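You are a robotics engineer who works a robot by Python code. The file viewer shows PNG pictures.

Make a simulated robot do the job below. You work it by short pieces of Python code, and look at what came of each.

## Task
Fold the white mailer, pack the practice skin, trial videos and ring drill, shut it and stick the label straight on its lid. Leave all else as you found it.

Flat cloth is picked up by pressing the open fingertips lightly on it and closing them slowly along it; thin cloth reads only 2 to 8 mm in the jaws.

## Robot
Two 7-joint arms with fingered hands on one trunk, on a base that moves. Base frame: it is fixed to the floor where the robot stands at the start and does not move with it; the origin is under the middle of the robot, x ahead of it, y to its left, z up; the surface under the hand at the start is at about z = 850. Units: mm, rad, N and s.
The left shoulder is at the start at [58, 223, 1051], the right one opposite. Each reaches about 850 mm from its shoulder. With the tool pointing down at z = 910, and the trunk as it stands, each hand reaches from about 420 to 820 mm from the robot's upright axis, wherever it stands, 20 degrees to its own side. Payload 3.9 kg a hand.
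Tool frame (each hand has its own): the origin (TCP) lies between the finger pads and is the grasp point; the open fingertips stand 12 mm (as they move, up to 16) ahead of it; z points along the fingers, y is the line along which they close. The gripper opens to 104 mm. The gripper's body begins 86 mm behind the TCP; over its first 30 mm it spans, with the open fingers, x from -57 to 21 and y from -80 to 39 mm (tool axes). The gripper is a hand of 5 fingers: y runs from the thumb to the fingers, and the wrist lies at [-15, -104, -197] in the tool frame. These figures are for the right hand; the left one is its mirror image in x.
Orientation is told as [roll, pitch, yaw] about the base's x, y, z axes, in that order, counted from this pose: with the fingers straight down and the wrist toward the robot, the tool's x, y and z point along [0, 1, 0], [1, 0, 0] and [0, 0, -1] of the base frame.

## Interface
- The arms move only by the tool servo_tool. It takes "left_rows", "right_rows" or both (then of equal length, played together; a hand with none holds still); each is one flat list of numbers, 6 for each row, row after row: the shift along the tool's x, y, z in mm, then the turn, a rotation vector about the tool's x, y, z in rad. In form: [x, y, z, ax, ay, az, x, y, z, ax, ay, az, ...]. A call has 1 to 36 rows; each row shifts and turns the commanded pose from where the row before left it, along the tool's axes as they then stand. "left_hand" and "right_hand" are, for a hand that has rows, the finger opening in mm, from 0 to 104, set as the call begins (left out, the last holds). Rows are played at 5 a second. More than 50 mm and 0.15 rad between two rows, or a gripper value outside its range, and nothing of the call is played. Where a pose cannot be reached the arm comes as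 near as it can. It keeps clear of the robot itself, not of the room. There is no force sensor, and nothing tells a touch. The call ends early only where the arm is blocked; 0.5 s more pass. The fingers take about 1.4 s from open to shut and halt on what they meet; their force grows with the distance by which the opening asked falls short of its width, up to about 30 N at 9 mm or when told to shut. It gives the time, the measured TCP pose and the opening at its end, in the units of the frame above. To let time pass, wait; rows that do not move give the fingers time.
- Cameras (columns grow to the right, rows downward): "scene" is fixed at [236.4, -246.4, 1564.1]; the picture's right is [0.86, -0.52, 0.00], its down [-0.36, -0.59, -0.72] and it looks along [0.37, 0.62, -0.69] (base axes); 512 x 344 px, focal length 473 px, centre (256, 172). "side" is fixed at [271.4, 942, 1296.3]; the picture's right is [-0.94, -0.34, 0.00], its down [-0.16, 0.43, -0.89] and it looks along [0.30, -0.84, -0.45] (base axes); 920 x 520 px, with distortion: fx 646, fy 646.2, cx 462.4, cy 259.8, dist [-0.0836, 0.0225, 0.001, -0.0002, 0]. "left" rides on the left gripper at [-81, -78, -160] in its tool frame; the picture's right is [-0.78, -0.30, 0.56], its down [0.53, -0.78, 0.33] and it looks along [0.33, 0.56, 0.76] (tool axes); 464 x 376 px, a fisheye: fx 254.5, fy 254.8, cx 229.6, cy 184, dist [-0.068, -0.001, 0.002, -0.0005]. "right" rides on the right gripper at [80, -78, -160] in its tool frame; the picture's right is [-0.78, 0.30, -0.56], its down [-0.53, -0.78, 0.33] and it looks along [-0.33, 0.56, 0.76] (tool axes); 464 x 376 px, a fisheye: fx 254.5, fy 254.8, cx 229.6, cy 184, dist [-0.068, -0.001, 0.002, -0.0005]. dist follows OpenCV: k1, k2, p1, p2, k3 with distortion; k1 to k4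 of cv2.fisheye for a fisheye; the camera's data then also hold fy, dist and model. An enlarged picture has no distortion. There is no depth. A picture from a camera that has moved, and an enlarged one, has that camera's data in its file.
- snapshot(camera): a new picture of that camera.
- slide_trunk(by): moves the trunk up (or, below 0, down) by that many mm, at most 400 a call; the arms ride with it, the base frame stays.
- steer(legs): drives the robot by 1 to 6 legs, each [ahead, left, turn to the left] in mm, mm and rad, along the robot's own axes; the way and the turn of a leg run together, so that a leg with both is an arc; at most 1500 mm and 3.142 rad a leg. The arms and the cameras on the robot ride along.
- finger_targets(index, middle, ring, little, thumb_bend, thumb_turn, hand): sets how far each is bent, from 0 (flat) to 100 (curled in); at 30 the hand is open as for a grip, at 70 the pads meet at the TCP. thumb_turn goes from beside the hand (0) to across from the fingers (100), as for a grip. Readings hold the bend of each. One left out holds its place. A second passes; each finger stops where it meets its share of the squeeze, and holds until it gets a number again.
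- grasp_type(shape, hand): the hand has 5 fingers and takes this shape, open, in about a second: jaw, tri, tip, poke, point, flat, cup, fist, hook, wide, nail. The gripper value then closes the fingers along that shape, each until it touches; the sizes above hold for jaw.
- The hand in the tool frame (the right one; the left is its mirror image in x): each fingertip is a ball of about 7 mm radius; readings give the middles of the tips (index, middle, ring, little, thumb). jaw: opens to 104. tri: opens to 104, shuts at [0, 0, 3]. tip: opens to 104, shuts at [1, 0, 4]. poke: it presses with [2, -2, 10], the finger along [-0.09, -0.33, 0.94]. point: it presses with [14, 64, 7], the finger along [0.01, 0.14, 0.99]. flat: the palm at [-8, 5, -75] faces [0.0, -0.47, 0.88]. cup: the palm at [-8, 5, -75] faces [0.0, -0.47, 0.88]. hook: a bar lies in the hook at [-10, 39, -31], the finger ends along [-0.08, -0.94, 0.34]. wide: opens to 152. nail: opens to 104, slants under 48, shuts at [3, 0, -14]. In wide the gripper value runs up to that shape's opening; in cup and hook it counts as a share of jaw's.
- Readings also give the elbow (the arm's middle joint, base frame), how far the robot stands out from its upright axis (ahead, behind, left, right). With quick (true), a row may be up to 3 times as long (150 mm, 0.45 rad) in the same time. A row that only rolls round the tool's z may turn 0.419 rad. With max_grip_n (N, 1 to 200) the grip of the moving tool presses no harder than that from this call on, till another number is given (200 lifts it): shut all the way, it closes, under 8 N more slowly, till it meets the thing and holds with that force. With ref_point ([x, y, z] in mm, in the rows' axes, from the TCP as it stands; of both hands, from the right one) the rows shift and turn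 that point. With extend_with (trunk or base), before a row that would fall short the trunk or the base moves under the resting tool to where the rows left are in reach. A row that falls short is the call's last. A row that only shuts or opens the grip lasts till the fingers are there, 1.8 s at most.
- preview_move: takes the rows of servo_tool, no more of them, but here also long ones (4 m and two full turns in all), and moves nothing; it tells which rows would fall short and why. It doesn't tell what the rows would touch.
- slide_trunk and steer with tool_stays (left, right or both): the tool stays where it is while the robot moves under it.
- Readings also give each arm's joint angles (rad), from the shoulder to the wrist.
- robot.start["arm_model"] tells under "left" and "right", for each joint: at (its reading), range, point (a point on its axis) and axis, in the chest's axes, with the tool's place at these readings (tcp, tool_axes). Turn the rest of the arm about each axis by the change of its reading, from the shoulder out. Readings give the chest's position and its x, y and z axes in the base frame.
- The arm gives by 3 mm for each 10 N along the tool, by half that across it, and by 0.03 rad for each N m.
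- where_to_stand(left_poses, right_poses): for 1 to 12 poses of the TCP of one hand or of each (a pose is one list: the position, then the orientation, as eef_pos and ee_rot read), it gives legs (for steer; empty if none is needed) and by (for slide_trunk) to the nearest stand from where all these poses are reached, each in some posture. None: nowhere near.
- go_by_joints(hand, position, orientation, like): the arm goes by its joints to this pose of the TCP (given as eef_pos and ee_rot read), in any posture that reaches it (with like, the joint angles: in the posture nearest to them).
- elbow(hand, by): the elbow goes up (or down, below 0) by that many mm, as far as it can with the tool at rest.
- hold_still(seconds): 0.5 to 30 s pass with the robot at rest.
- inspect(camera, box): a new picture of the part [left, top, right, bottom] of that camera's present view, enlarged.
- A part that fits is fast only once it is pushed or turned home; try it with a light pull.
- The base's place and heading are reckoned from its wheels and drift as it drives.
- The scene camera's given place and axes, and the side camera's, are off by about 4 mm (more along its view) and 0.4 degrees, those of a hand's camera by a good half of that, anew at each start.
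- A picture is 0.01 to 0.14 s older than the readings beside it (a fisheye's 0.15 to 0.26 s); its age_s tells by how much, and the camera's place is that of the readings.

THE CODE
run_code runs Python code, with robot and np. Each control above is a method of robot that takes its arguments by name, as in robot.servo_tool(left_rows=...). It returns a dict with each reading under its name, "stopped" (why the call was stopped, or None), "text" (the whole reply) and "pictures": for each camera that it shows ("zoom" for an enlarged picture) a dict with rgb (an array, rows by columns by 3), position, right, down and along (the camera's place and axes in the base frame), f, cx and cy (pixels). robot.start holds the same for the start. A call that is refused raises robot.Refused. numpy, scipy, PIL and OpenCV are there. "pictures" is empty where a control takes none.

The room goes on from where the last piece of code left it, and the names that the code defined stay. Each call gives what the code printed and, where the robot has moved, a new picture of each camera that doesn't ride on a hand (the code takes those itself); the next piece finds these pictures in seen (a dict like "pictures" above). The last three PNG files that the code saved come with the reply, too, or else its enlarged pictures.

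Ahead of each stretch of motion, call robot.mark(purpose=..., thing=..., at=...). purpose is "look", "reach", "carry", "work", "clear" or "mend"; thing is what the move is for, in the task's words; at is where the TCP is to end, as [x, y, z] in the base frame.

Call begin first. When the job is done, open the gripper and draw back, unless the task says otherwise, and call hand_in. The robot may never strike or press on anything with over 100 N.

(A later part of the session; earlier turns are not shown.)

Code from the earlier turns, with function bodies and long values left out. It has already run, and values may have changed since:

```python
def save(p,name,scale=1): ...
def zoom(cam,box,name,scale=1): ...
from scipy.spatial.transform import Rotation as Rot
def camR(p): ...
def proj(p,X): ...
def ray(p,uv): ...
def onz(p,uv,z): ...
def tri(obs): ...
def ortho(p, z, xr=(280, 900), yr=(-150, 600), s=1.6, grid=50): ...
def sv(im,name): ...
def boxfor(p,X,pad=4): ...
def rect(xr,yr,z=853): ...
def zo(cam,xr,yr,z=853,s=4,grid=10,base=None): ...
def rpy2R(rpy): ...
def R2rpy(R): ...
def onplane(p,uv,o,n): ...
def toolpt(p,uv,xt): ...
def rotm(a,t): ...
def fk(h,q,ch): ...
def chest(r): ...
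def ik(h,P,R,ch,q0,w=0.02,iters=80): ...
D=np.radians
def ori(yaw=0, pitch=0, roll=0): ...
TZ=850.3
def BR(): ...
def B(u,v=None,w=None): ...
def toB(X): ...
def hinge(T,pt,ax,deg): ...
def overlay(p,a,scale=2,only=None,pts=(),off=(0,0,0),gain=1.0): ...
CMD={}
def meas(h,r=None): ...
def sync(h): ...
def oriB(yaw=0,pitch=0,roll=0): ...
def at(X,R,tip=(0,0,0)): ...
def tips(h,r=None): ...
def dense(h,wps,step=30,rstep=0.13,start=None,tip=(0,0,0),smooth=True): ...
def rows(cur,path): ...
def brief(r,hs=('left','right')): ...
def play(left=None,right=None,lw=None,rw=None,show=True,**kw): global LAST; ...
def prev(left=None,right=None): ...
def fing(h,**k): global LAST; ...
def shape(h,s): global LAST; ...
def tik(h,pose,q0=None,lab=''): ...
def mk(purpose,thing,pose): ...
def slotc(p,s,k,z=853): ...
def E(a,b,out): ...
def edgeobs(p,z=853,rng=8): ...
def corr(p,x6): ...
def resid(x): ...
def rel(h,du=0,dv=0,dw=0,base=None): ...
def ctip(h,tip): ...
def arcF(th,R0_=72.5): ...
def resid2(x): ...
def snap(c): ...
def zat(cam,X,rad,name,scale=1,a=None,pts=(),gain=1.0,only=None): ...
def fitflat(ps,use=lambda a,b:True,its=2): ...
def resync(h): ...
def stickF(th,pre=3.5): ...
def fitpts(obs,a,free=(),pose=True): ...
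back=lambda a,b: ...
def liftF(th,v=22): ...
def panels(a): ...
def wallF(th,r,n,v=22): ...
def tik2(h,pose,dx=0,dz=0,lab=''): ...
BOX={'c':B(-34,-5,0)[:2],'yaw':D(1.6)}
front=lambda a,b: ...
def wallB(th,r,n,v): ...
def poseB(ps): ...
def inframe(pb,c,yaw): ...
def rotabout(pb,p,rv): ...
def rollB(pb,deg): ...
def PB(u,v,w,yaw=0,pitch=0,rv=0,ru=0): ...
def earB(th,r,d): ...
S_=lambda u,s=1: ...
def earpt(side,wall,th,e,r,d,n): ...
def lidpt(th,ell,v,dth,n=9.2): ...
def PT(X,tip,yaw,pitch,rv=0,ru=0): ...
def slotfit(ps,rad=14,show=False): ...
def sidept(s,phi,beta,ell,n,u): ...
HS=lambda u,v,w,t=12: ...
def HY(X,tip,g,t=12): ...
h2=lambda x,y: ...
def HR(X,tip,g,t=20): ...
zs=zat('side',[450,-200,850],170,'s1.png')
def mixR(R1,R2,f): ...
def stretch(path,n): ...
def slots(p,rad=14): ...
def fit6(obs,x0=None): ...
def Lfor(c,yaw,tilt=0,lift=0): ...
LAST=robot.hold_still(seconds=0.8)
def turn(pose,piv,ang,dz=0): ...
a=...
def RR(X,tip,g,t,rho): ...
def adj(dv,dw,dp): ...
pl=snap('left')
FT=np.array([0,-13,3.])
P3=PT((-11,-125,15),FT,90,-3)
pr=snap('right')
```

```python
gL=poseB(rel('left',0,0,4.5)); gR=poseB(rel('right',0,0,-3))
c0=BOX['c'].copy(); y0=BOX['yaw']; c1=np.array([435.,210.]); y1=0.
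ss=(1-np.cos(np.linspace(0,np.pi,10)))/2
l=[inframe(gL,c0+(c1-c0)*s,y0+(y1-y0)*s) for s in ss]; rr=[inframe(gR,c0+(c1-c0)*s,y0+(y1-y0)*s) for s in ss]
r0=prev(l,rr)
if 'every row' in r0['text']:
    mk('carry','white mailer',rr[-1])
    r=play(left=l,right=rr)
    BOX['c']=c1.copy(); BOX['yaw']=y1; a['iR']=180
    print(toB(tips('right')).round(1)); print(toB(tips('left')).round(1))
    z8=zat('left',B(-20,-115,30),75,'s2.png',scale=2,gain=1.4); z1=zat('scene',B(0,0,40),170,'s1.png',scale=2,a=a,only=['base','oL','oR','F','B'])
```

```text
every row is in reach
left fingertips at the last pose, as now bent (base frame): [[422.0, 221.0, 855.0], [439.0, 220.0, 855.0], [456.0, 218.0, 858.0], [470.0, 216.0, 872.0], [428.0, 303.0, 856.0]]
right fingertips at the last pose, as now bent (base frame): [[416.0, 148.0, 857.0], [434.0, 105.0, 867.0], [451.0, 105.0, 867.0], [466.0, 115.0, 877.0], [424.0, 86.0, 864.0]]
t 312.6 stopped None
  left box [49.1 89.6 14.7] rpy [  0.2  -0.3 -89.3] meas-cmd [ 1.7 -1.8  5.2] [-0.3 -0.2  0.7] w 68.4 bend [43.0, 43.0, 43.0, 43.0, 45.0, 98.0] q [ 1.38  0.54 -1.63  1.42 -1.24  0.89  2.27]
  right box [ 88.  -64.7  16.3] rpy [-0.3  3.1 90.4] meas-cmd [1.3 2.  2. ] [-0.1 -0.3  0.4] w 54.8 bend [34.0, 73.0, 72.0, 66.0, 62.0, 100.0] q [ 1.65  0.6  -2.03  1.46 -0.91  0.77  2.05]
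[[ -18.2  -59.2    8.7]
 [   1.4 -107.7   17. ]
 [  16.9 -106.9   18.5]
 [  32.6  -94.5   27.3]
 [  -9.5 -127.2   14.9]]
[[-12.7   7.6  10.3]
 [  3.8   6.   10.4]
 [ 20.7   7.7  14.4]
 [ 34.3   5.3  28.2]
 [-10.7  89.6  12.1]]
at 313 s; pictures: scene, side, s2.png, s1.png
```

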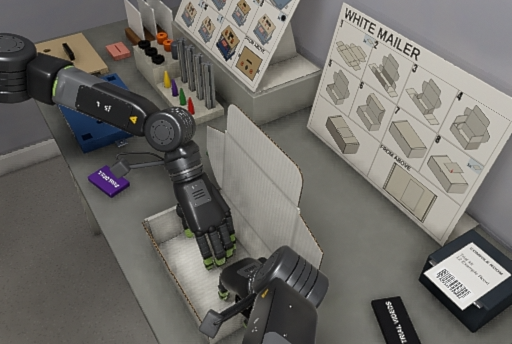

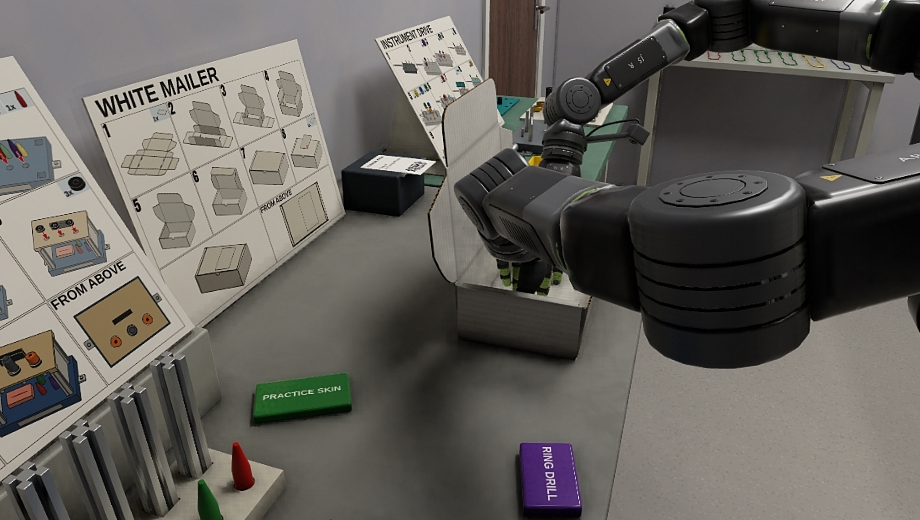

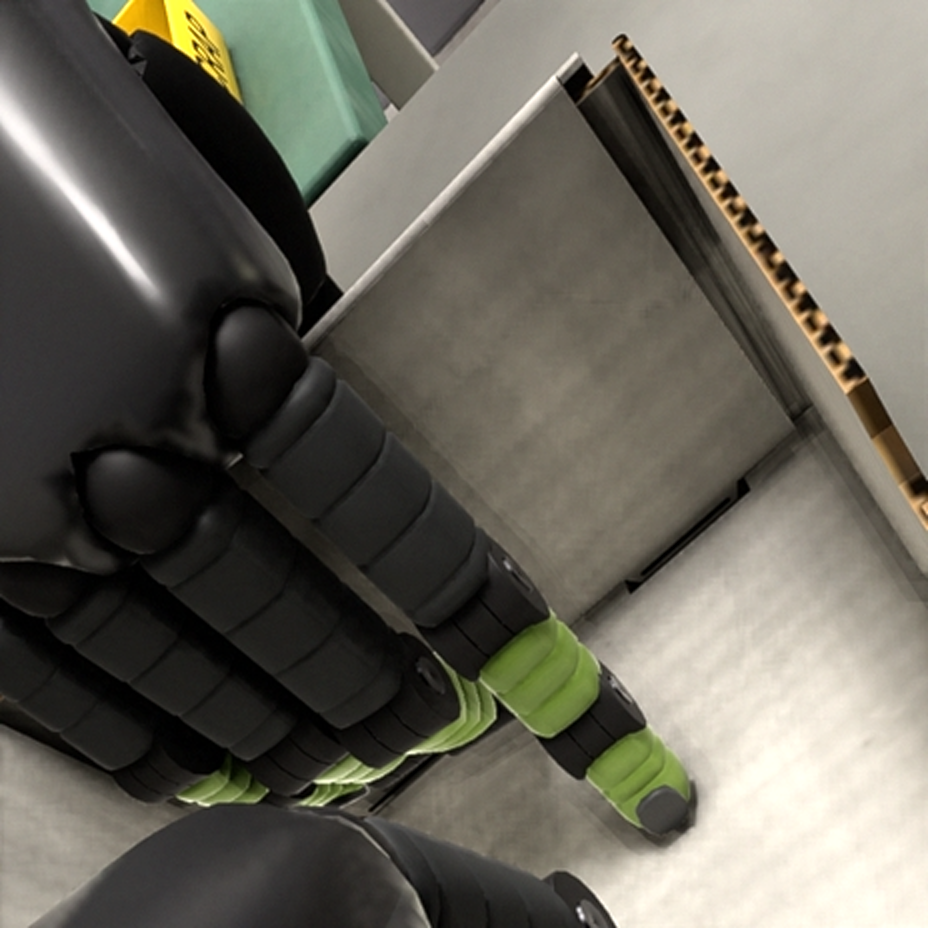

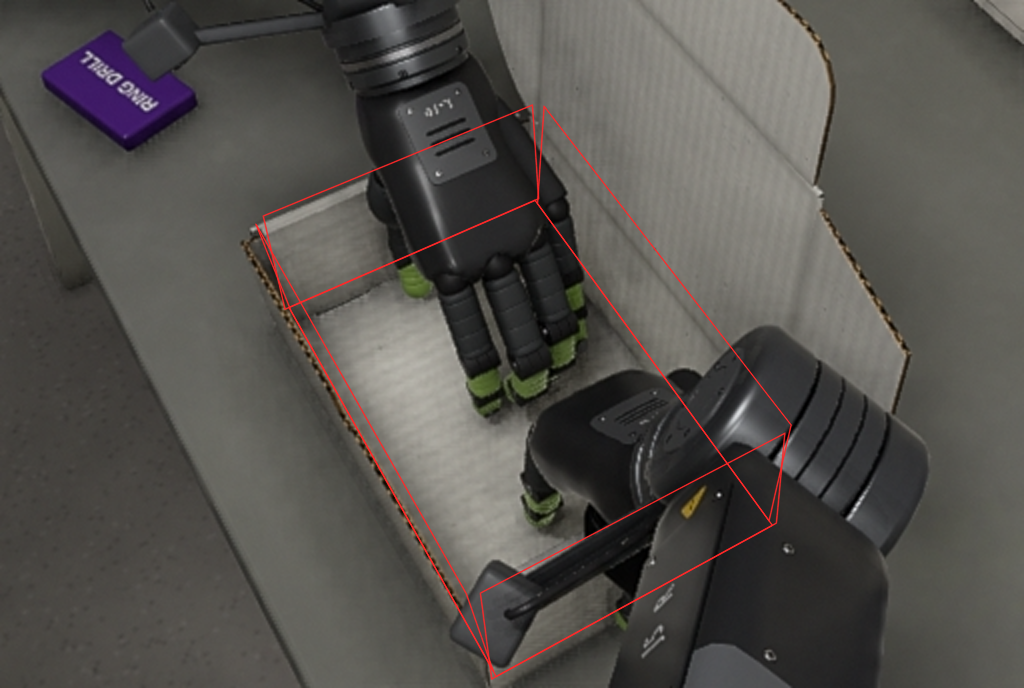

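```python
BOX['c']=np.array([429.,205.])
zl=zat('scene',[730,-50,925],95,'s1.png',scale=2)
zl2=zat('side',[740,-50,925],95,'s2.png',scale=1)
zk=zat('side',[611,493,858],75,'s3.png',scale=1)
```

```text
at 313 s; pictures: s1.png, s2.png, s3.png
```

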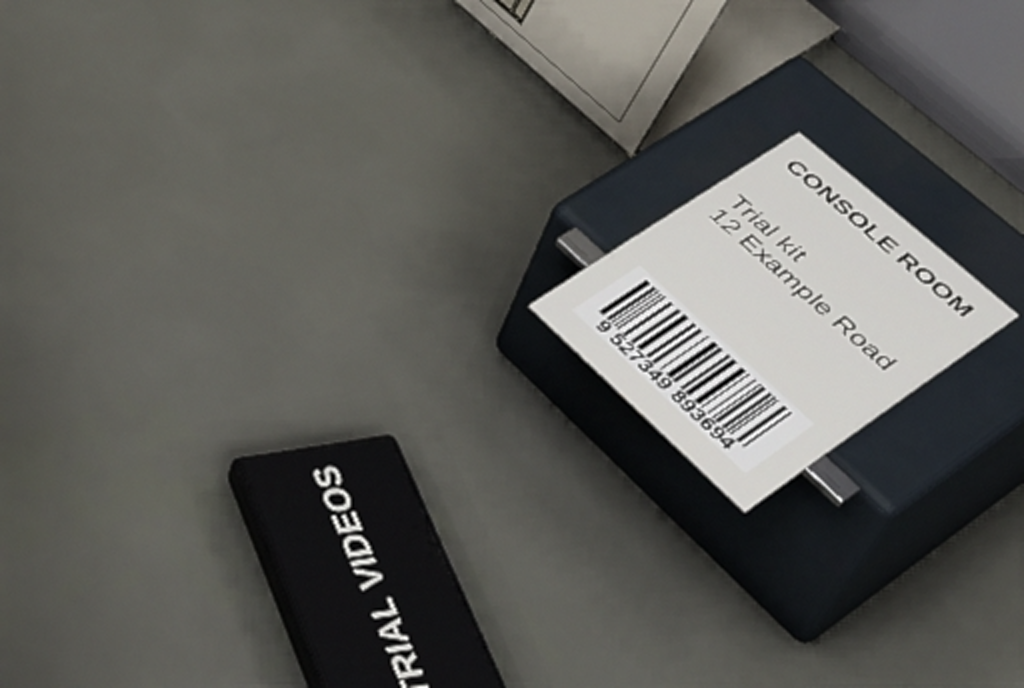

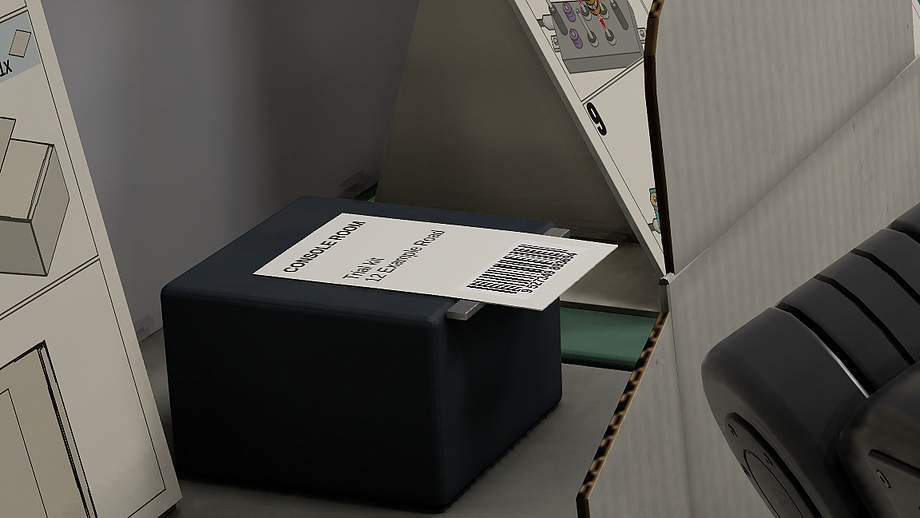

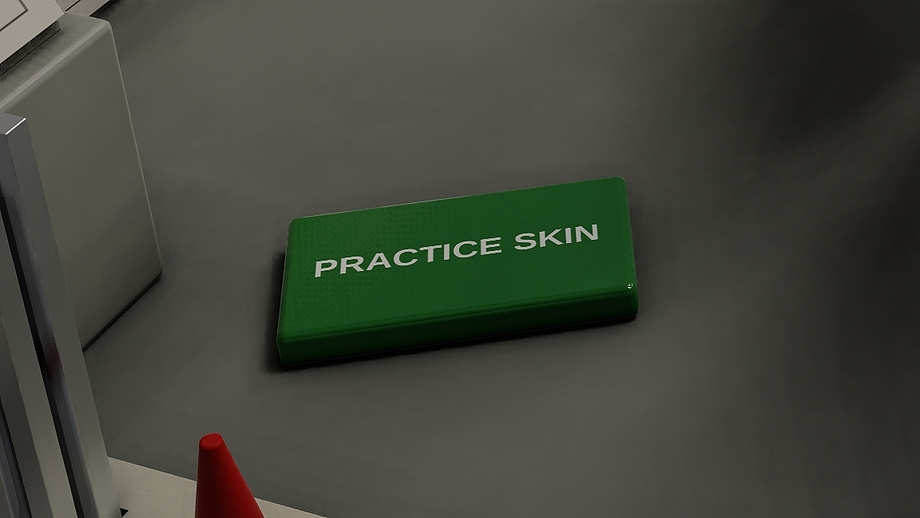

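```python
LB={}
for n,u1,u2 in [('nearL',(528,306),(543,310)),('nearR',(748,513),(618,245)),('farL',(799,132),(253,274)),('farR',(1018,315),(343,213))]:
    X,e=tri([(zl,h2(*u1)),(zl2,u2)]); LB[n]=X; print(n,X.round(1),e)
for n,u1,u2 in [('barL',(557,240),(463,314)),('barR',(843,501),(570,231)),('boxfootL',(497,345),(440,514))]: print(n,tri([(zl,h2(*u1)),(zl2,u2)]))
print('videos',[onz(zl,h2(*uv),TZ+11)[0].round(1) for uv in [(234,459),(394,434),(508,688),(318,688)]])
sk=[onz(zk,uv,TZ+12)[0] for uv in [(290,218),(626,177),(638,287),(277,337)]]; print('skin',np.round(sk,1),[onz(zk,uv,TZ)[0].round(1) for uv in [(638,319),(280,367)]])
Pk=np.array([611,493,TZ+12.]); 
tik2('left',(Pk,ori(-57,0,0)),lab='skin'); tik2('left',(Pk,ori(-57,0,0)),dx=50,lab='skin+50'); tik2('left',(Pk,ori(-57,0,0)),dz=-80,lab='skin low')
Pv=np.array([635,-40,TZ+12.]); tik2('right',(Pv,ori(-15,0,0)),lab='vid'); tik2('right',(Pv,ori(-15,0,0)),dx=50,lab='vid+50')
print(LAST['text'][-420:])
```

```text
nearL [692.  -12.2 925.2] [0.0, 0.0]
nearR [694.4 -88.7 925.1] [0.0, 0.0]
farL [805.7  -9.6 925.9] [0.1, 0.1]
farR [807.1 -85.2 926.1] [0.0, 0.0]
barL (array([716.93,   0.25, 924.38]), [0.5, 0.5])
barR (array([718.62, -99.17, 924.82]), [0.4, 0.4])
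boxfootL (array([726.  ,   9.28, 850.66]), [0.5, 0.5])
videos [array([624. ,  17. , 861.3]), array([670.4,  -1.1, 861.3]), array([641.4, -76.2, 861.3]), array([596.4, -49.3, 861.3])]
skin [[666.7 498.2 862.3]
 [582.8 446.3 862.3]
 [554.4 490.5 862.3]
 [638.  543.7 862.3]] [array([555.5, 490.5, 850.3]), array([639.7, 542.8, 850.3])]
skin left NO 20 0.30 [ 1.34  0.41 -1.35  0.33 -1.12  1.14  1.87] el [ 255.  540. 1117.] wr [ 550.  583. 1058.]
skin+50 left ok 0.75 [ 1.31  0.64 -1.41  0.78 -1.16  1.02  2.07] el [ 269.  609. 1115.] wr [ 567.  589. 1060.]
skin low left NO 4 0.20 [ 1.48  0.36 -1.31  0.23 -1.2   1.27  1.9 ] el [ 267.  528. 1080.] wr [ 563.  588. 1059.]
vid right NO 411 0.00 [ 2.27  0.02 -2.57  1.51  0.29  0.11  3.  ] el [ 221.  -13. 1380.] wr [ 412.  150. 1210.]
vid+50 right ok 0.99 [ 1.35  0.6  -1.56  1.21  0.84 -1.02  1.1 ] el [ 278. -185. 1119.] wr [ 530.  -27. 1060.]
_elbow: [240.9, -185.3, 1193.0]
left joints allow a turn about the tool's z of: [5.585, -0.349]
right joints allow a turn about the tool's z of: [0.524, -5.411]
trunk travel left (down, up): [-305.0, 86.0]
robot x, y, heading: [-64.7, 210.4, -0.001]
stands out: [557.0, 365.0, 444.0, 472.0]
chest position: [-83.4, 208.3, 1190.0]
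chest axes: [[0.9996, -0.0014, -0.0292], [0.0015, 1.0, 0.0004], [0.0292, -0.0005, 0.9996]]
at 313 s; pictures: none, as the robot has not moved
```

```python
from scipy.spatial import cKDTree
from matplotlib.path import Path as _P
```

```text
Traceback (most recent call last):
  File "code169", line 3, in <module>
    from matplotlib.path import Path as _P
ModuleNotFoundError: No module named 'matplotlib'
at 313 s; pictures: none, as the robot has not moved
```

```python
from scipy.spatial import cKDTree
def polypts(pl,s=4):
    pl=np.array(pl,float); c=pl.mean(0); out=[]
    for i in range(len(pl)):
        p,q=pl[i],pl[(i+1)%len(pl)]; n=int(max(np.linalg.norm(p-c),np.linalg.norm(q-c))/s)+2
        for f in np.linspace(0,1,n):
            m=int(np.linalg.norm(p-q)*f/s)+2; out.append(np.linspace(c+f*(p-c),c+f*(q-c),m))
    return np.vstack(out)
def obst(names=('lid','tuck','fL','fR','F','B','oL','oR','iL','iR'),label=True):
    pn=panels(a); o={n:cKDTree(B(polypts(pn[n]))) for n in names}
    if label: o['label']=cKDTree(polypts([LB['nearL'],LB['nearR'],LB['farR'],LB['farL']]))
    o['disp']=cKDTree(np.vstack([polypts([(726,10,850),(728,-110,850),(728,-110,925),(726,10,925)]),np.linspace([717,0,924],[719,-99,924],30)]))
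    o['cone']=cKDTree(np.vstack([np.linspace([585,627,850],[585,627,917],15),np.linspace([640,630,850],[640,630,987],30)]))
    return o
def handsph(h,op):
    y=op/2+7; S=[((80,-78,-160),28,'cam'),((45,-80,-165),12,'cam'),((-15,-104,-197),48,'wrist'),((-15,-12,-98),40,'palm'),((-15,-55,-145),42,'palm'),((0,-y,3),8,'thumb'),((0,-y*.75-20,-22),11,'thumb'),((2,-y*.4-28,-55),16,'thumb')]
    for x_,dz in [(6,0),(-11,0),(-28,-3),(-44,-16)]:
        S+=[((x_,y,4+dz),8,'tip'),((x_,y*.62+26,-14+dz*.8),9,'dip'),((x_,y*.4+35,-38+dz*.5),10,'pip'),((x_,23,-68),12,'mcp')]
    C=np.array([s[0] for s in S],float)
    if h=='left': C[:,0]*=-1
    return C,np.array([s[1] for s in S]),[s[2] for s in S]
def clear(h,path,op,o,thr=14,sph=None):
    C,r_,nm=sph or handsph(h,op); worst={}
    for i,(P,R) in enumerate(path):
        W=P+C@R.T
        for n,t in o.items():
            d=t.query(W)[0]-r_; j=d.argmin(); k=(n,nm[j])
            if d[j]<thr and d[j]<worst.get(k,(99,))[0]: worst[k]=(round(float(d[j]),1),i)
    print(h,len(path),worst)
a.update(B=85,F=84,lid=0,fL=10,fR=0,tuck=0,oR=90,iR=180)
O=obst()
PK=np.array([610.5,494.7,0]); YK=-57.5; PV=np.array([630.6,-35,0]); YV=-21
W_=lambda x_,y_,z_,yaw,p=0:(np.array([x_,y_,z_],float),ori(yaw,p,0))
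wl=[(*rel('left',0,0,95),28),W_(430,335,975,-82),W_(458,465,980,-66),W_(548,491,955,YK)]
wr=[(*rel('right',0,8,4),6),(*rel('right',0,8,92),28),W_(432,10,975,60),W_(470,-65,985,20),W_(548,-60,975,-5)]
l=dense('left',wl,step=32); rr=dense('right',wr,step=32,rstep=.145)
clear('left',l,75,O); clear('right',rr,62,O)
clear('left',[(l[-1][0]+[d,0,0],l[-1][1]) for d in range(0,60,10)],75,O); clear('right',[(rr[-1][0]+[d,0,0],rr[-1][1]) for d in range(0,60,10)],62,O)
r0=prev(l,rr)
```

```text
left 16 {('oL', 'thumb'): (-5.1, 0), ('iL', 'thumb'): (-9.8, 0), ('fL', 'dip'): (3.2, 8)}
right 19 {('oR', 'palm'): (0.1, 0), ('iR', 'palm'): (-0.4, 0), ('oR', 'thumb'): (12.5, 2), ('fR', 'dip'): (10.5, 9)}
left 6 {}
right 6 {}
right hand would fall short: row 18, 19 (row 18: joint 5, 7 at its end (1 is at the shoulder); short by 22.0 mm and 0.122 rad; another posture of the arm reaches the last pose; with extend_with the robot looks for a place from which the rows are in reach)
left fingertips at the last pose, as now bent (base frame): [[565.0, 453.0, 950.0], [581.0, 461.0, 950.0], [594.0, 471.0, 953.0], [607.0, 477.0, 967.0], [525.0, 524.0, 951.0]]
right fingertips at the last pose, as now bent (base frame): [[600.0, -54.0, 973.0], [548.0, -70.0, 978.0], [548.0, -85.0, 980.0], [558.0, -102.0, 989.0], [530.0, -57.0, 975.0]]
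at 313 s; pictures: scene, side
```

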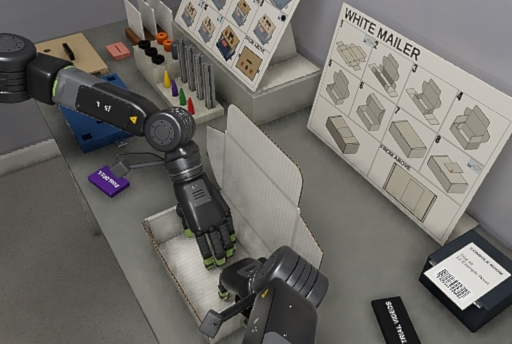

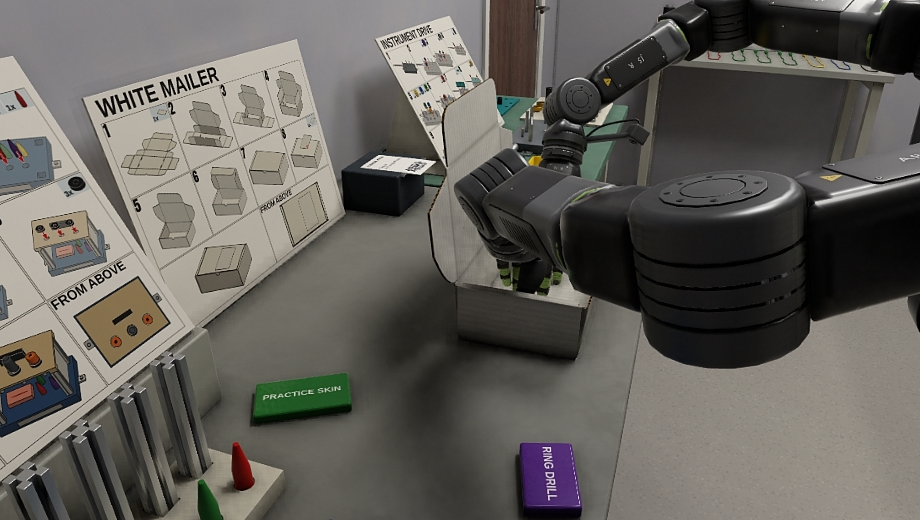

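```python
ch=chest(LAST)
def jsim(h,A,Bp,qa0,qb0,ch=None,it=25):
    ch=ch or chest(LAST)
    qa=ik(h,*A,ch,qa0,iters=it)[0]; qb,e1,e2,mg,_=ik(h,*Bp,ch,qb0)
    path=[fk(h,qa+(qb-qa)*s,ch)[:2] for s in np.linspace(0,1,21)]
    print(qa,qb,round(e1,1)); print(np.array([p[0] for p in path[::4]]).round(0).tolist()); return qb,path
A_=W_(415,0,985,70); B_=W_(555,-55,975,-12)
for qa0 in (LAST['right_joint angles'],[1.8,0.8,-2.2,1.7,-1.0,0.5,2.3]):
    qb,path=jsim('right',A_,B_,qa0,[1.35,0.6,-1.56,1.21,0.84,-1.02,1.1],it=12); clear('right',path,62,O,thr=40)
wl=[(*rel('left',0,-8,10),10),(*rel('left',0,-8,97),28),W_(422,340,975,-84),W_(445,470,980,-68),W_(548,491,955,YK)]
l=dense('left',wl,step=32); clear('left',l[1:],70,O,thr=25)
```

```text
[ 1.92  0.96 -2.03  1.7  -0.98  0.83  2.39] [ 1.46  0.75 -1.4   1.46  0.93 -1.24  0.98] 0.0
[[415.0, -0.0, 985.0], [491.0, 79.0, 1060.0], [572.0, 78.0, 1125.0], [630.0, 20.0, 1126.0], [629.0, -38.0, 1059.0], [555.0, -55.0, 975.0]]
right 21 {('fR', 'dip'): (17.8, 1), ('lid', 'dip'): (23.9, 2), ('tuck', 'dip'): (-6.7, 5), ('fR', 'tip'): (0.2, 3), ('lid', 'tip'): (5.8, 4), ('tuck', 'tip'): (-4.3, 4), ('fR', 'thumb'): (15.3, 5), ('lid', 'thumb'): (29.2, 6), ('tuck', 'thumb'): (35.5, 7)}
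[ 1.94  0.95 -2.07  1.7  -0.96  0.82  2.38] [ 1.46  0.75 -1.4   1.46  0.93 -1.24  0.98] 0.0
[[415.0, 0.0, 985.0], [492.0, 78.0, 1059.0], [573.0, 77.0, 1123.0], [630.0, 20.0, 1124.0], [628.0, -38.0, 1058.0], [555.0, -55.0, 975.0]]
right 21 {('fR', 'dip'): (17.4, 1), ('lid', 'dip'): (23.8, 2), ('tuck', 'dip'): (-7.9, 5), ('fR', 'tip'): (-1.0, 3), ('lid', 'tip'): (4.7, 4), ('tuck', 'tip'): (-5.7, 4), ('fR', 'thumb'): (14.2, 5), ('lid', 'thumb'): (29.5, 6), ('tuck', 'thumb'): (36.5, 7)}
left 17 {('fL', 'wrist'): (23.5, 0), ('B', 'tip'): (24.1, 0), ('oL', 'thumb'): (4.6, 1), ('iL', 'thumb'): (-0.9, 0), ('fL', 'dip'): (14.2, 9)}
at 313 s; pictures: none, as the robot has not moved
```

```python
print('board foot',onz(zs,(88,205),TZ).round(0))
for A_,B_ in [(W_(400,-110,985,45),W_(555,-65,975,-12)),(W_(410,-110,980,25),W_(555,-65,975,-12)),(W_(380,-70,985,60),W_(555,-65,975,-12))]:
    qb,path=jsim('right',A_,B_,LAST['right_joint angles'],[1.35,0.6,-1.56,1.21,0.84,-1.02,1.1],it=12); clear('right',path,62,O,thr=60)
```

```text
board foot [[ 720. -218.  850.]]
[ 2.1   1.24 -2.21  1.81 -1.21  0.77  2.74] [ 1.45  0.77 -1.39  1.46  0.94 -1.23  0.96] 0.0
[[400.0, -110.0, 985.0], [484.0, -28.0, 1066.0], [566.0, -13.0, 1139.0], [624.0, -50.0, 1146.0], [627.0, -83.0, 1073.0], [555.0, -65.0, 975.0]]
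right 21 {('fR', 'tip'): (50.9, 4), ('tuck', 'cam'): (56.7, 20)}
[ 2.37  1.11 -2.57  1.91 -1.53  0.57  3.  ] [ 1.45  0.77 -1.39  1.46  0.94 -1.23  0.96] 0.0
[[420.0, -120.0, 987.0], [488.0, -19.0, 1058.0], [563.0, 12.0, 1138.0], [622.0, -28.0, 1156.0], [628.0, -75.0, 1083.0], [555.0, -65.0, 975.0]]
right 21 {('fR', 'tip'): (35.2, 4), ('tuck', 'cam'): (56.7, 20)}
[ 2.02  1.2  -2.12  1.84 -1.09  0.83  2.51] [ 1.45  0.77 -1.39  1.46  0.94 -1.23  0.96] 0.0
[[380.0, -70.0, 985.0], [468.0, 9.0, 1064.0], [556.0, 16.0, 1134.0], [619.0, -28.0, 1139.0], [625.0, -71.0, 1069.0], [555.0, -65.0, 975.0]]
right 21 {('fR', 'dip'): (53.5, 2), ('fR', 'tip'): (37.6, 3), ('lid', 'tip'): (59.3, 5), ('tuck', 'tip'): (50.0, 6), ('fR', 'thumb'): (52.9, 6), ('tuck', 'cam'): (56.7, 20)}
at 313 s; pictures: none, as the robot has not moved
```

```python
A_=W_(400,-110,985,45)
wr=[(*rel('right',0,1,4),2),(*rel('right',0,3,96),26),W_(412,-10,980,72),A_]
rr=dense('right',wr,step=32,rstep=.145); clear('right',rr[4:],62,O)
mk('reach','practice skin',l[-1])
r=play(left=l,right=rr,lw=76,rw=64)
z1=zat('scene',B(0,0,40),170,'s1.png',scale=2)
z2=zat('side',B(0,-100,30),90,'s2.png',scale=1,gain=1.3)
pr=snap('right'); sv(overlay(pr,None,2),'s3.png')
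```

```text
right 11 {}
t 317.5 stopped None
  left box [119.6 286.2 102.6] rpy [ -0.2  -0.2 -57. ] meas-cmd [ 0.6  0.2 -2.1] [-0.3  0.1  0.5] w 78.8 bend [40.0, 41.0, 41.0, 41.0, 39.0, 99.0] q [ 1.5   0.77 -1.53  1.02 -1.13  1.06  2.26]
  right box [ -31.1 -313.   134.1] rpy [-0.5 -0.5 45. ] meas-cmd [-2.1  2.  -0.6] [-0.  -0.7  0. ] w 63.5 bend [45.0, 46.0, 46.0, 45.0, 46.0, 99.0] q [ 2.06  1.26 -2.16  1.83 -1.25  0.77  2.75]
at 318 s; pictures: scene, side, s1.png, s2.png, s3.png
```

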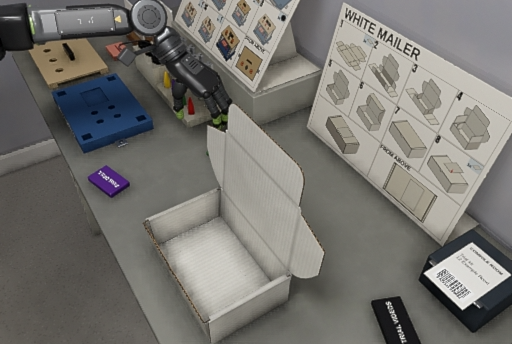

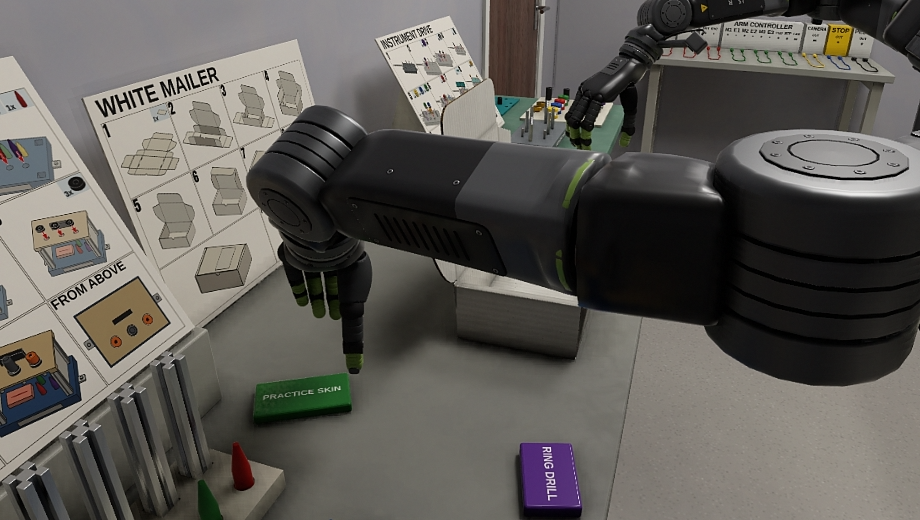

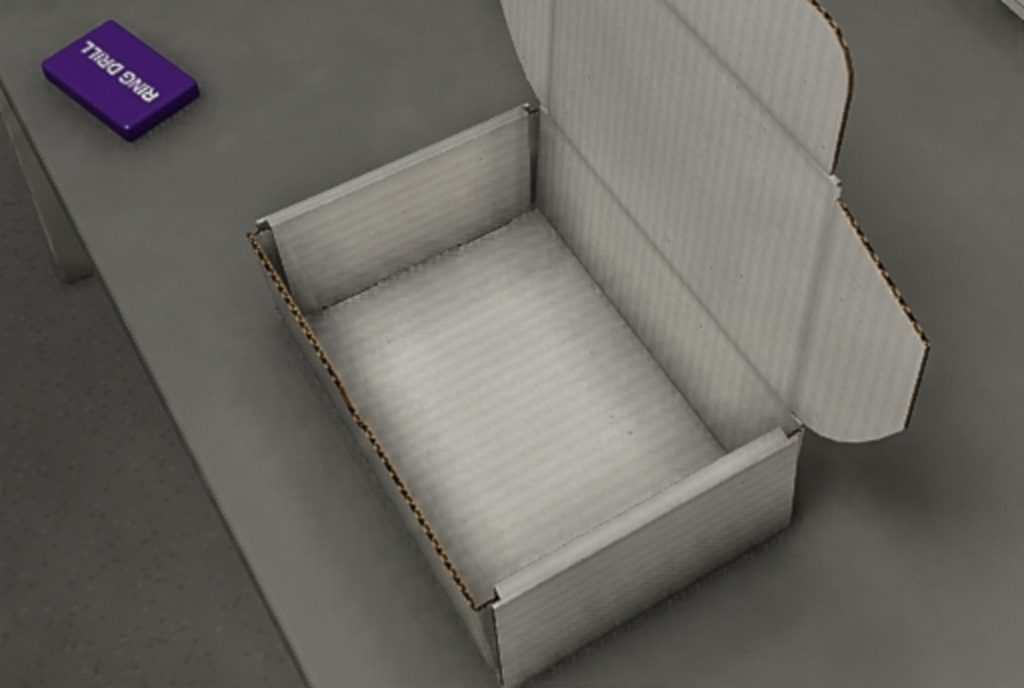

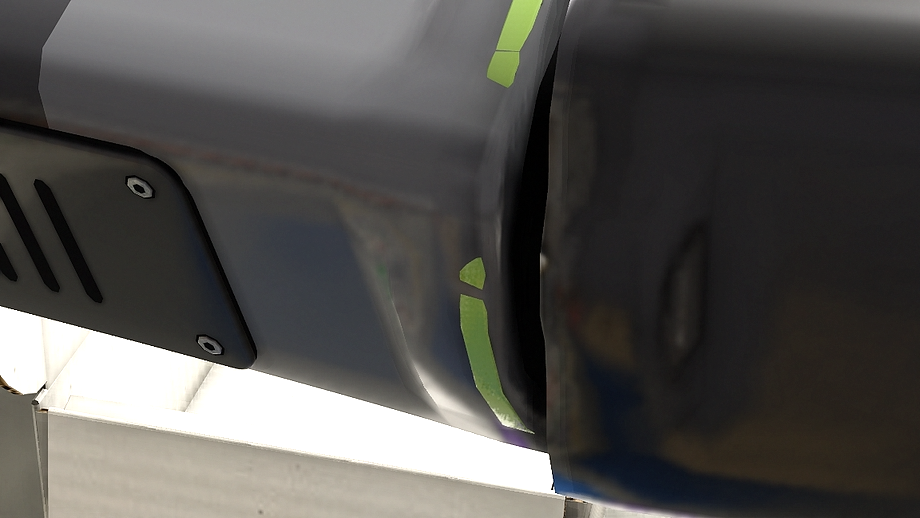

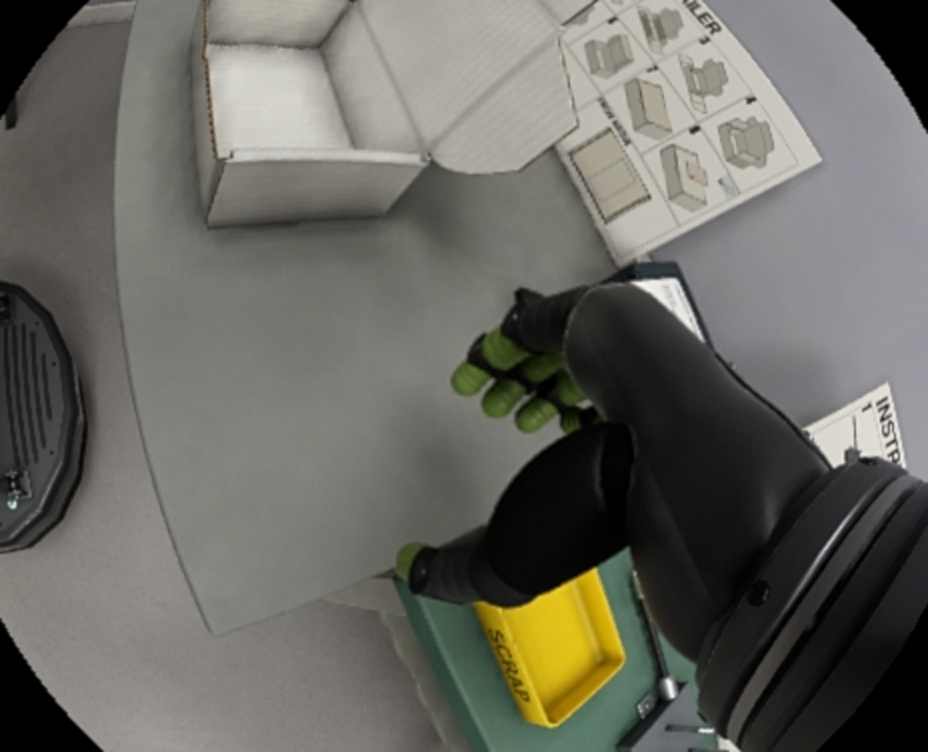

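```python
a=fitpts([(z1,h2(257,222),None,(-73,117.5,74.5)),(z1,h2(532,102),None,(73,117.5,74.5)),(z1,h2(494,606),None,(-73,-117.5,74.5)),(z1,h2(803,430),None,(73,-117.5,74.5)),(z1,h2(503,686),None,(-73,-116,0.5)),(z1,h2(790,523),None,(73,-116,0.5)),
 (z1,h2(250,235),'F',2),(z1,h2(477,606),'F',1),(z1,h2(833,180),'lid',3),(z1,h2(926,346),'fR',5),(z1,h2(905,426),'fR',4),(z1,h2(797,418),'B',1)],a,['F','B','lid','fR'],True)
B_=W_(555,-65,975,-12)
mk('reach','trial videos',B_)
LAST=robot.go_by_joints(hand='right',position=[float(v) for v in B_[0]],orientation=[float(v) for v in R2rpy(B_[1])],like=[1.45,0.77,-1.39,1.46,0.94,-1.23,0.96])
CMD['right']=B_; brief(LAST,['right'])
mk('reach','practice skin',(CMD['left'][0]+[55,0,0],None))
LAST=robot.steer(legs=[[55,0,0]]); print(LAST['text'][-330:])
for h in ('left','right'): CMD[h]=(CMD[h][0]+[55,0,0],CMD[h][1]); resync(h)
brief(LAST)
zk=zat('left',[611,494,858],80,'s1.png',scale=2); zv=zat('right',[630,-35,858],80,'s2.png',scale=2,gain=1.3)
```

```text
box [438.2 204.6] -3.76 {'F': np.float64(78.2), 'B': np.float64(10.2), 'lid': np.float64(62.7), 'fR': np.float64(63.4)} [18.1 17.7  5.4 10.4  4.9 10.  11.5 11.9 73.9  4.   5.6 58.7]
t 321.0 stopped None
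  right box [ 134.9 -260.6  124.9] rpy [  0.1   0.2 -12.1] meas-cmd [0.7 0.7 0.2] [ 0.2  0.2 -0.1] w 63.5 bend [45.0, 46.0, 46.0, 45.0, 46.0, 99.0] q [ 1.46  0.78 -1.41  1.47  0.95 -1.23  0.96]
.414, 1.477, 0.948, -1.227, 0.969]
right_elbow: [257.0, -231.1, 1161.2]
trunk travel left (down, up): [-306.0, 86.0]
robot x, y, heading: [-8.1, 208.4, -0.004]
stands out: [684.0, 363.0, 502.0, 512.0]
chest position: [-26.1, 209.2, 1190.7]
chest axes: [[0.9996, -0.0012, -0.0298], [0.0012, 1.0, -0.0003], [0.0298, 0.0002, 0.9996]]
left aim offset [-1.5  1.2 -0.9] [0.4 0.4 0.6]
right aim offset [-0.5 -0.2  1. ] [0.5 0.5 0.5]
t 322.7 stopped None
  left box [145.  297.8 102.7] rpy [ -0.2  -0.3 -57. ] meas-cmd [ 1.   0.2 -1.1] [-0.4  0.   0.5] w 78.8 bend [40.0, 41.0, 41.0, 41.0, 39.0, 99.0] q [ 1.52  0.78 -1.56  1.04 -1.11  1.04  2.26]
  right box [ 188.3 -258.1  125.2] rpy [ -0.2   0.1 -12.1] meas-cmd [-0.3 -0.1 -0.5] [-0.1  0.1 -0.1] w 63.5 bend [45.0, 46.0, 46.0, 45.0, 46.0, 99.0] q [ 1.46  0.79 -1.41  1.48  0.95 -1.23  0.97]
at 323 s; pictures: scene, side, s1.png, s2.png
```

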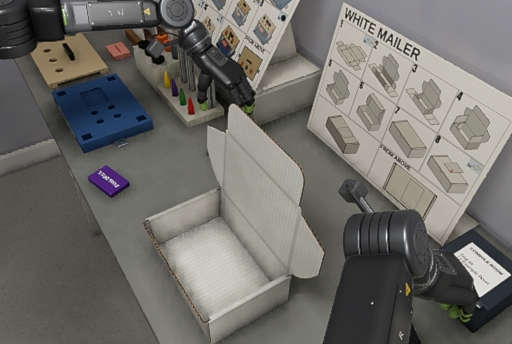

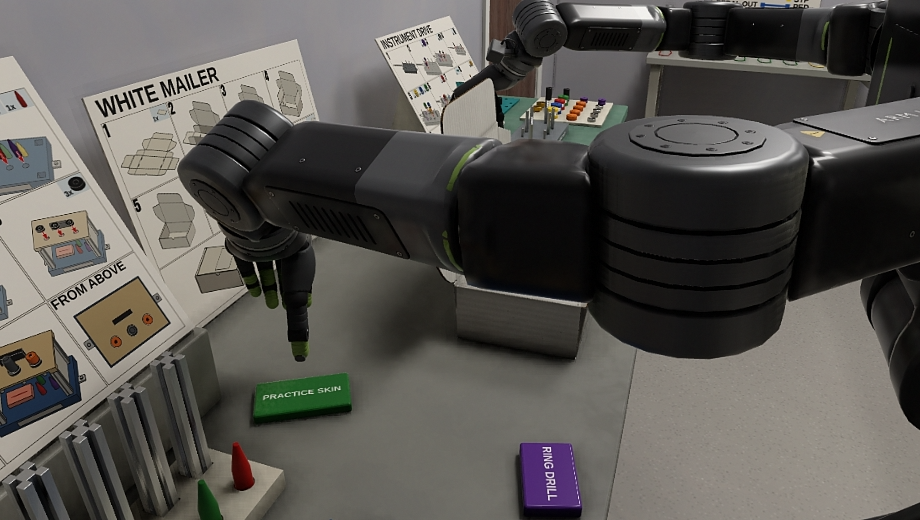

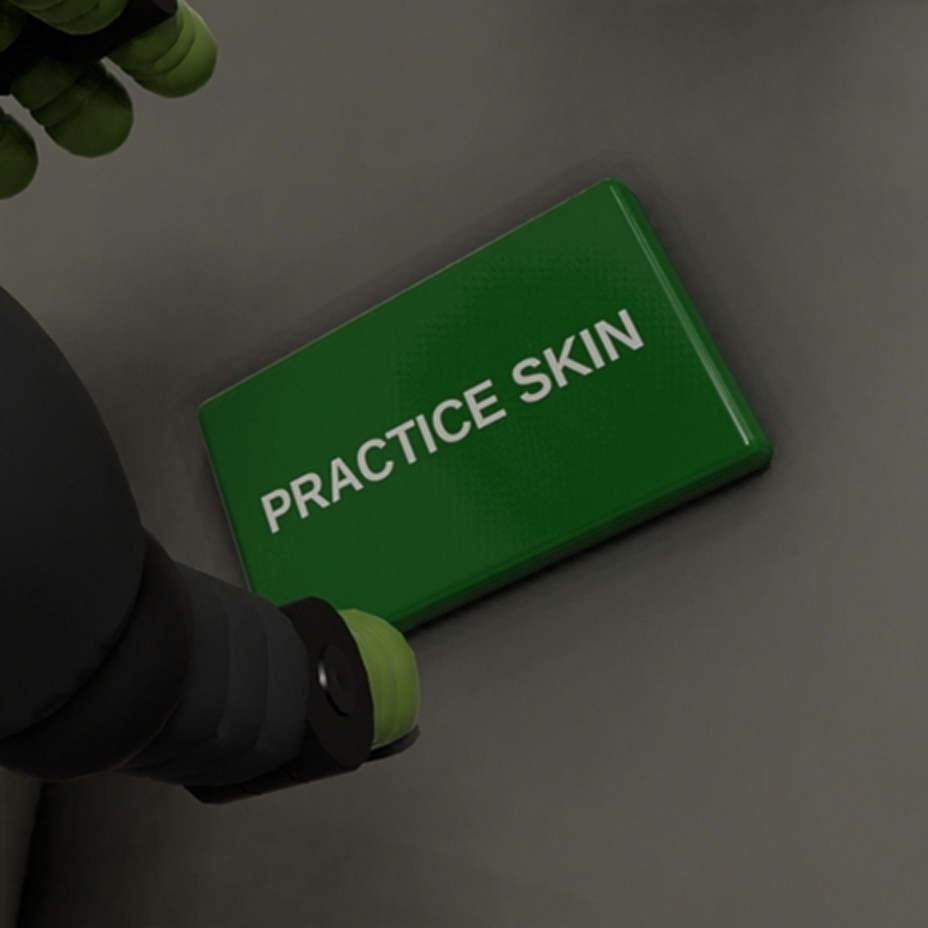

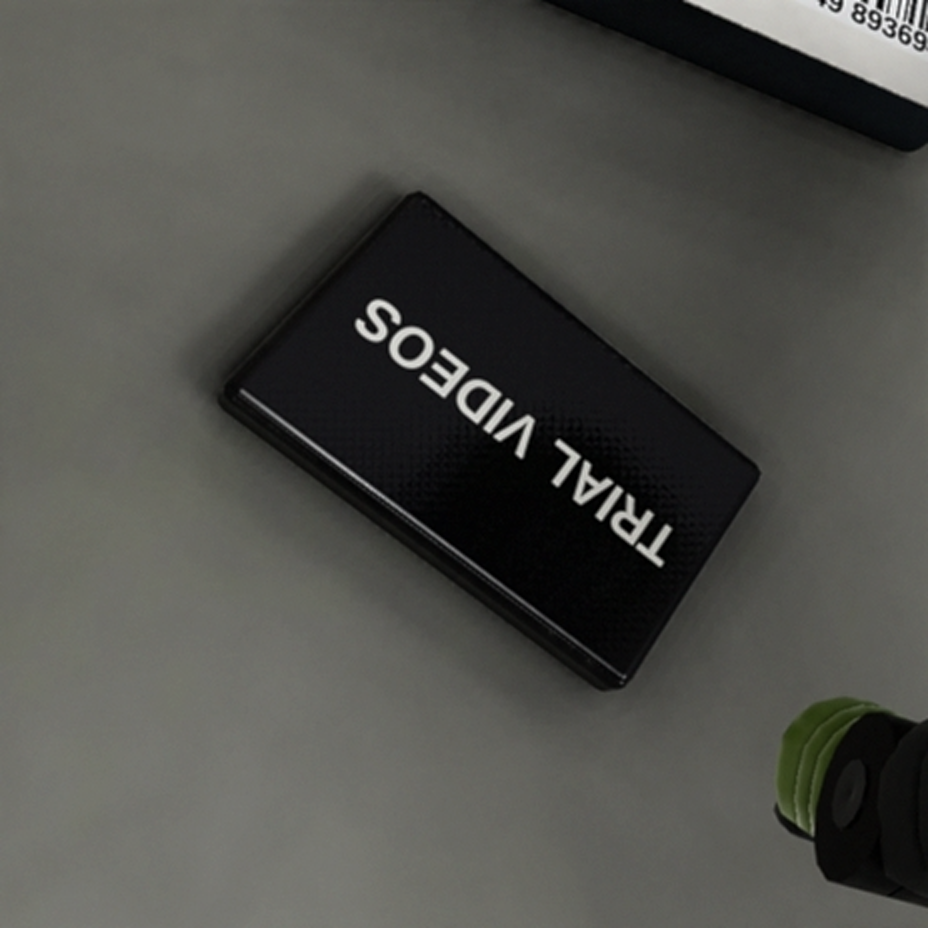

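```python
BOX['c']=np.array([429.,205.]); BOX['yaw']=0.; a.update(F=84,B=86,lid=0,fR=0)
a=fitpts([(z1,h2(257,222),None,(-73,117.5,74.5)),(z1,h2(532,102),None,(73,117.5,74.5)),(z1,h2(494,606),None,(-73,-117.5,74.5)),(z1,h2(803,430),None,(73,-117.5,74.5)),(z1,h2(503,686),None,(-73,-116,0.5)),(z1,h2(790,523),None,(73,-116,0.5)),
 (z1,h2(250,235),'F',2),(z1,h2(477,606),'F',1),(z1,h2(833,180),'lid',1),(z1,h2(926,346),'fR',5),(z1,h2(905,426),'fR',4)],a,['F','B','lid','fR'],True)
for z_ in (10,12,14):
    sk=np.array([onz(zk,h2(*uv),TZ+z_)[0] for uv in [(197,408),(614,176),(765,455)]]); print('skin',z_,sk[:,:2].round(1).tolist(),np.linalg.norm(np.diff(sk,axis=0),axis=1).round(1),((sk[0]+sk[2])/2).round(1),np.degrees(np.arctan2(*(sk[0]-sk[1])[1::-1])).round(1))
print(tri([(zl,h2(234,459)),(zv,h2(226,386))]),tri([(zl,h2(394,434)),(zv,h2(417,190))]))
vd=np.array([onz(zv,h2(*uv),TZ+11)[0] for uv in [(226,386),(417,190),(762,472),(623,686)]]); print(vd.round(1),vd.mean(0).round(1),np.linalg.norm(np.diff(vd,axis=0),axis=1).round(1),np.degrees(np.arctan2(*(vd[1]-vd[2]+vd[0]-vd[3])[1::-1])).round(1))
print('bottom',onz(zv,h2(221,405),TZ)[0].round(1),onz(zv,h2(604,690),TZ)[0].round(1))
```

```text
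box [432.2 207. ] 1.61 {'F': np.float64(82.9), 'B': np.float64(81.6), 'lid': np.float64(5.7), 'fR': np.float64(1.5)} [2.3 2.7 1.3 1.8 3.  1.3 2.1 0.5 1.1 1.4 0.3]
skin 10 [[665.4, 496.3], [582.0, 443.3], [552.1, 490.1]] [98.8 55.5] [608.7 493.2 860.3] 32.5
skin 12 [[664.0, 496.5], [581.2, 443.8], [551.7, 490.3]] [98. 55.] [607.8 493.4 862.3] 32.5
skin 14 [[662.6, 496.6], [580.5, 444.4], [551.2, 490.4]] [97.3 54.6] [606.9 493.5 864.3] 32.5
(array([621.57,  14.43, 867.12]), [0.8, 0.8]) (array([666.31,  -3.7 , 868.65]), [0.4, 0.4])
[[623.8  13.6 861.3]
 [669.9  -4.8 861.3]
 [637.6 -87.4 861.3]
 [591.1 -68.8 861.3]] [630.6 -36.8 861.3] [49.6 88.6 50. ] 68.5
bottom [623.1  12.4 850.3] [591.2 -69.3 850.3]
at 323 s; pictures: none, as the robot has not moved
```

```python
O=obst()
def grasp(c,yaw,h,z=862.2):
    s=1 if h=='left' else -1
    Rm=ori(yaw,1.5,0)@Rot.from_rotvec([0,-s*D(2),0]).as_matrix()
    return (np.r_[c,z]-s*4*np.r_[Rm[:2,0],0],Rm)
GK=grasp((607.8,493.4),-57.5,'left'); GV=grasp((630.6,-36.8),-21.5,'right')
for h,G in (('left',GK),('right',GV)): print((G[0]+np.array(LAST[h+'_fingertips'])@G[1].T).round(1).tolist())
l=dense('left',[((GK[0]+[0,0,28]),GK[1],24),(*GK,10)],step=24)
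rr=dense('right',[(GV[0]+[-20,2,30],GV[1],24),(GV[0]+[-4,1,16],GV[1],12),(*GV,8)],step=24)
clear('left',l,79,O,thr=25); clear('right',rr,64,O,thr=25)
mk('reach','practice skin and trial videos',GK)
r=play(left=l,right=rr)
for h in ('left','right'): print(tips(h).round(1).tolist())
zk=zat('left',[608,493,858],70,'s1.png',scale=2); zv=zat('right',[630,-35,858],70,'s2.png',scale=2,gain=1.3)
```

```text
[[623.6, 449.8, 859.2], [638.5, 458.7, 858.1], [652.3, 468.5, 861.1], [666.2, 475.7, 875.4], [579.1, 530.6, 857.8]]
[[670.6, -41.6, 859.0], [664.8, -56.9, 859.6], [657.7, -73.9, 861.1], [654.9, -88.2, 874.3], [595.1, -19.0, 857.5]]
left 6 {}
right 9 {('fR', 'cam'): (13.7, 3), ('label', 'dip'): (24.5, 2), ('label', 'pip'): (8.7, 5), ('fR', 'wrist'): (12.3, 8)}
t 324.7 stopped None
  left box [181.9 279.   11.8] rpy [ -2.2  -1.5 -56.9] meas-cmd [ 1.8 -0.3 -0.1] [-0.1  0.1  0.6] w 78.1 bend [40.0, 41.0, 41.0, 41.0, 40.0, 99.0] q [ 1.34  0.69 -1.52  0.85 -1.03  0.97  2.07]
  right box [ 193.4 -244.8   11.5] rpy [  1.9  -1.3 -21.5] meas-cmd [ 0.4  0.8 -0.4] [0.  0.2 0. ] w 63.3 bend [45.0, 46.0, 46.0, 45.0, 46.0, 99.0] q [ 1.28  0.61 -1.46  1.29  0.71 -1.11  1.26]
[[625.8, 449.7, 859.2], [640.6, 458.8, 858.0], [654.3, 468.7, 860.9], [668.2, 476.1, 875.2], [580.5, 530.1, 857.6]]
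[[670.9, -40.9, 858.5], [665.1, -56.1, 859.0], [658.1, -73.1, 860.6], [655.3, -87.4, 873.8], [595.4, -18.2, 857.3]]
at 325 s; pictures: scene, side, s1.png, s2.png
```

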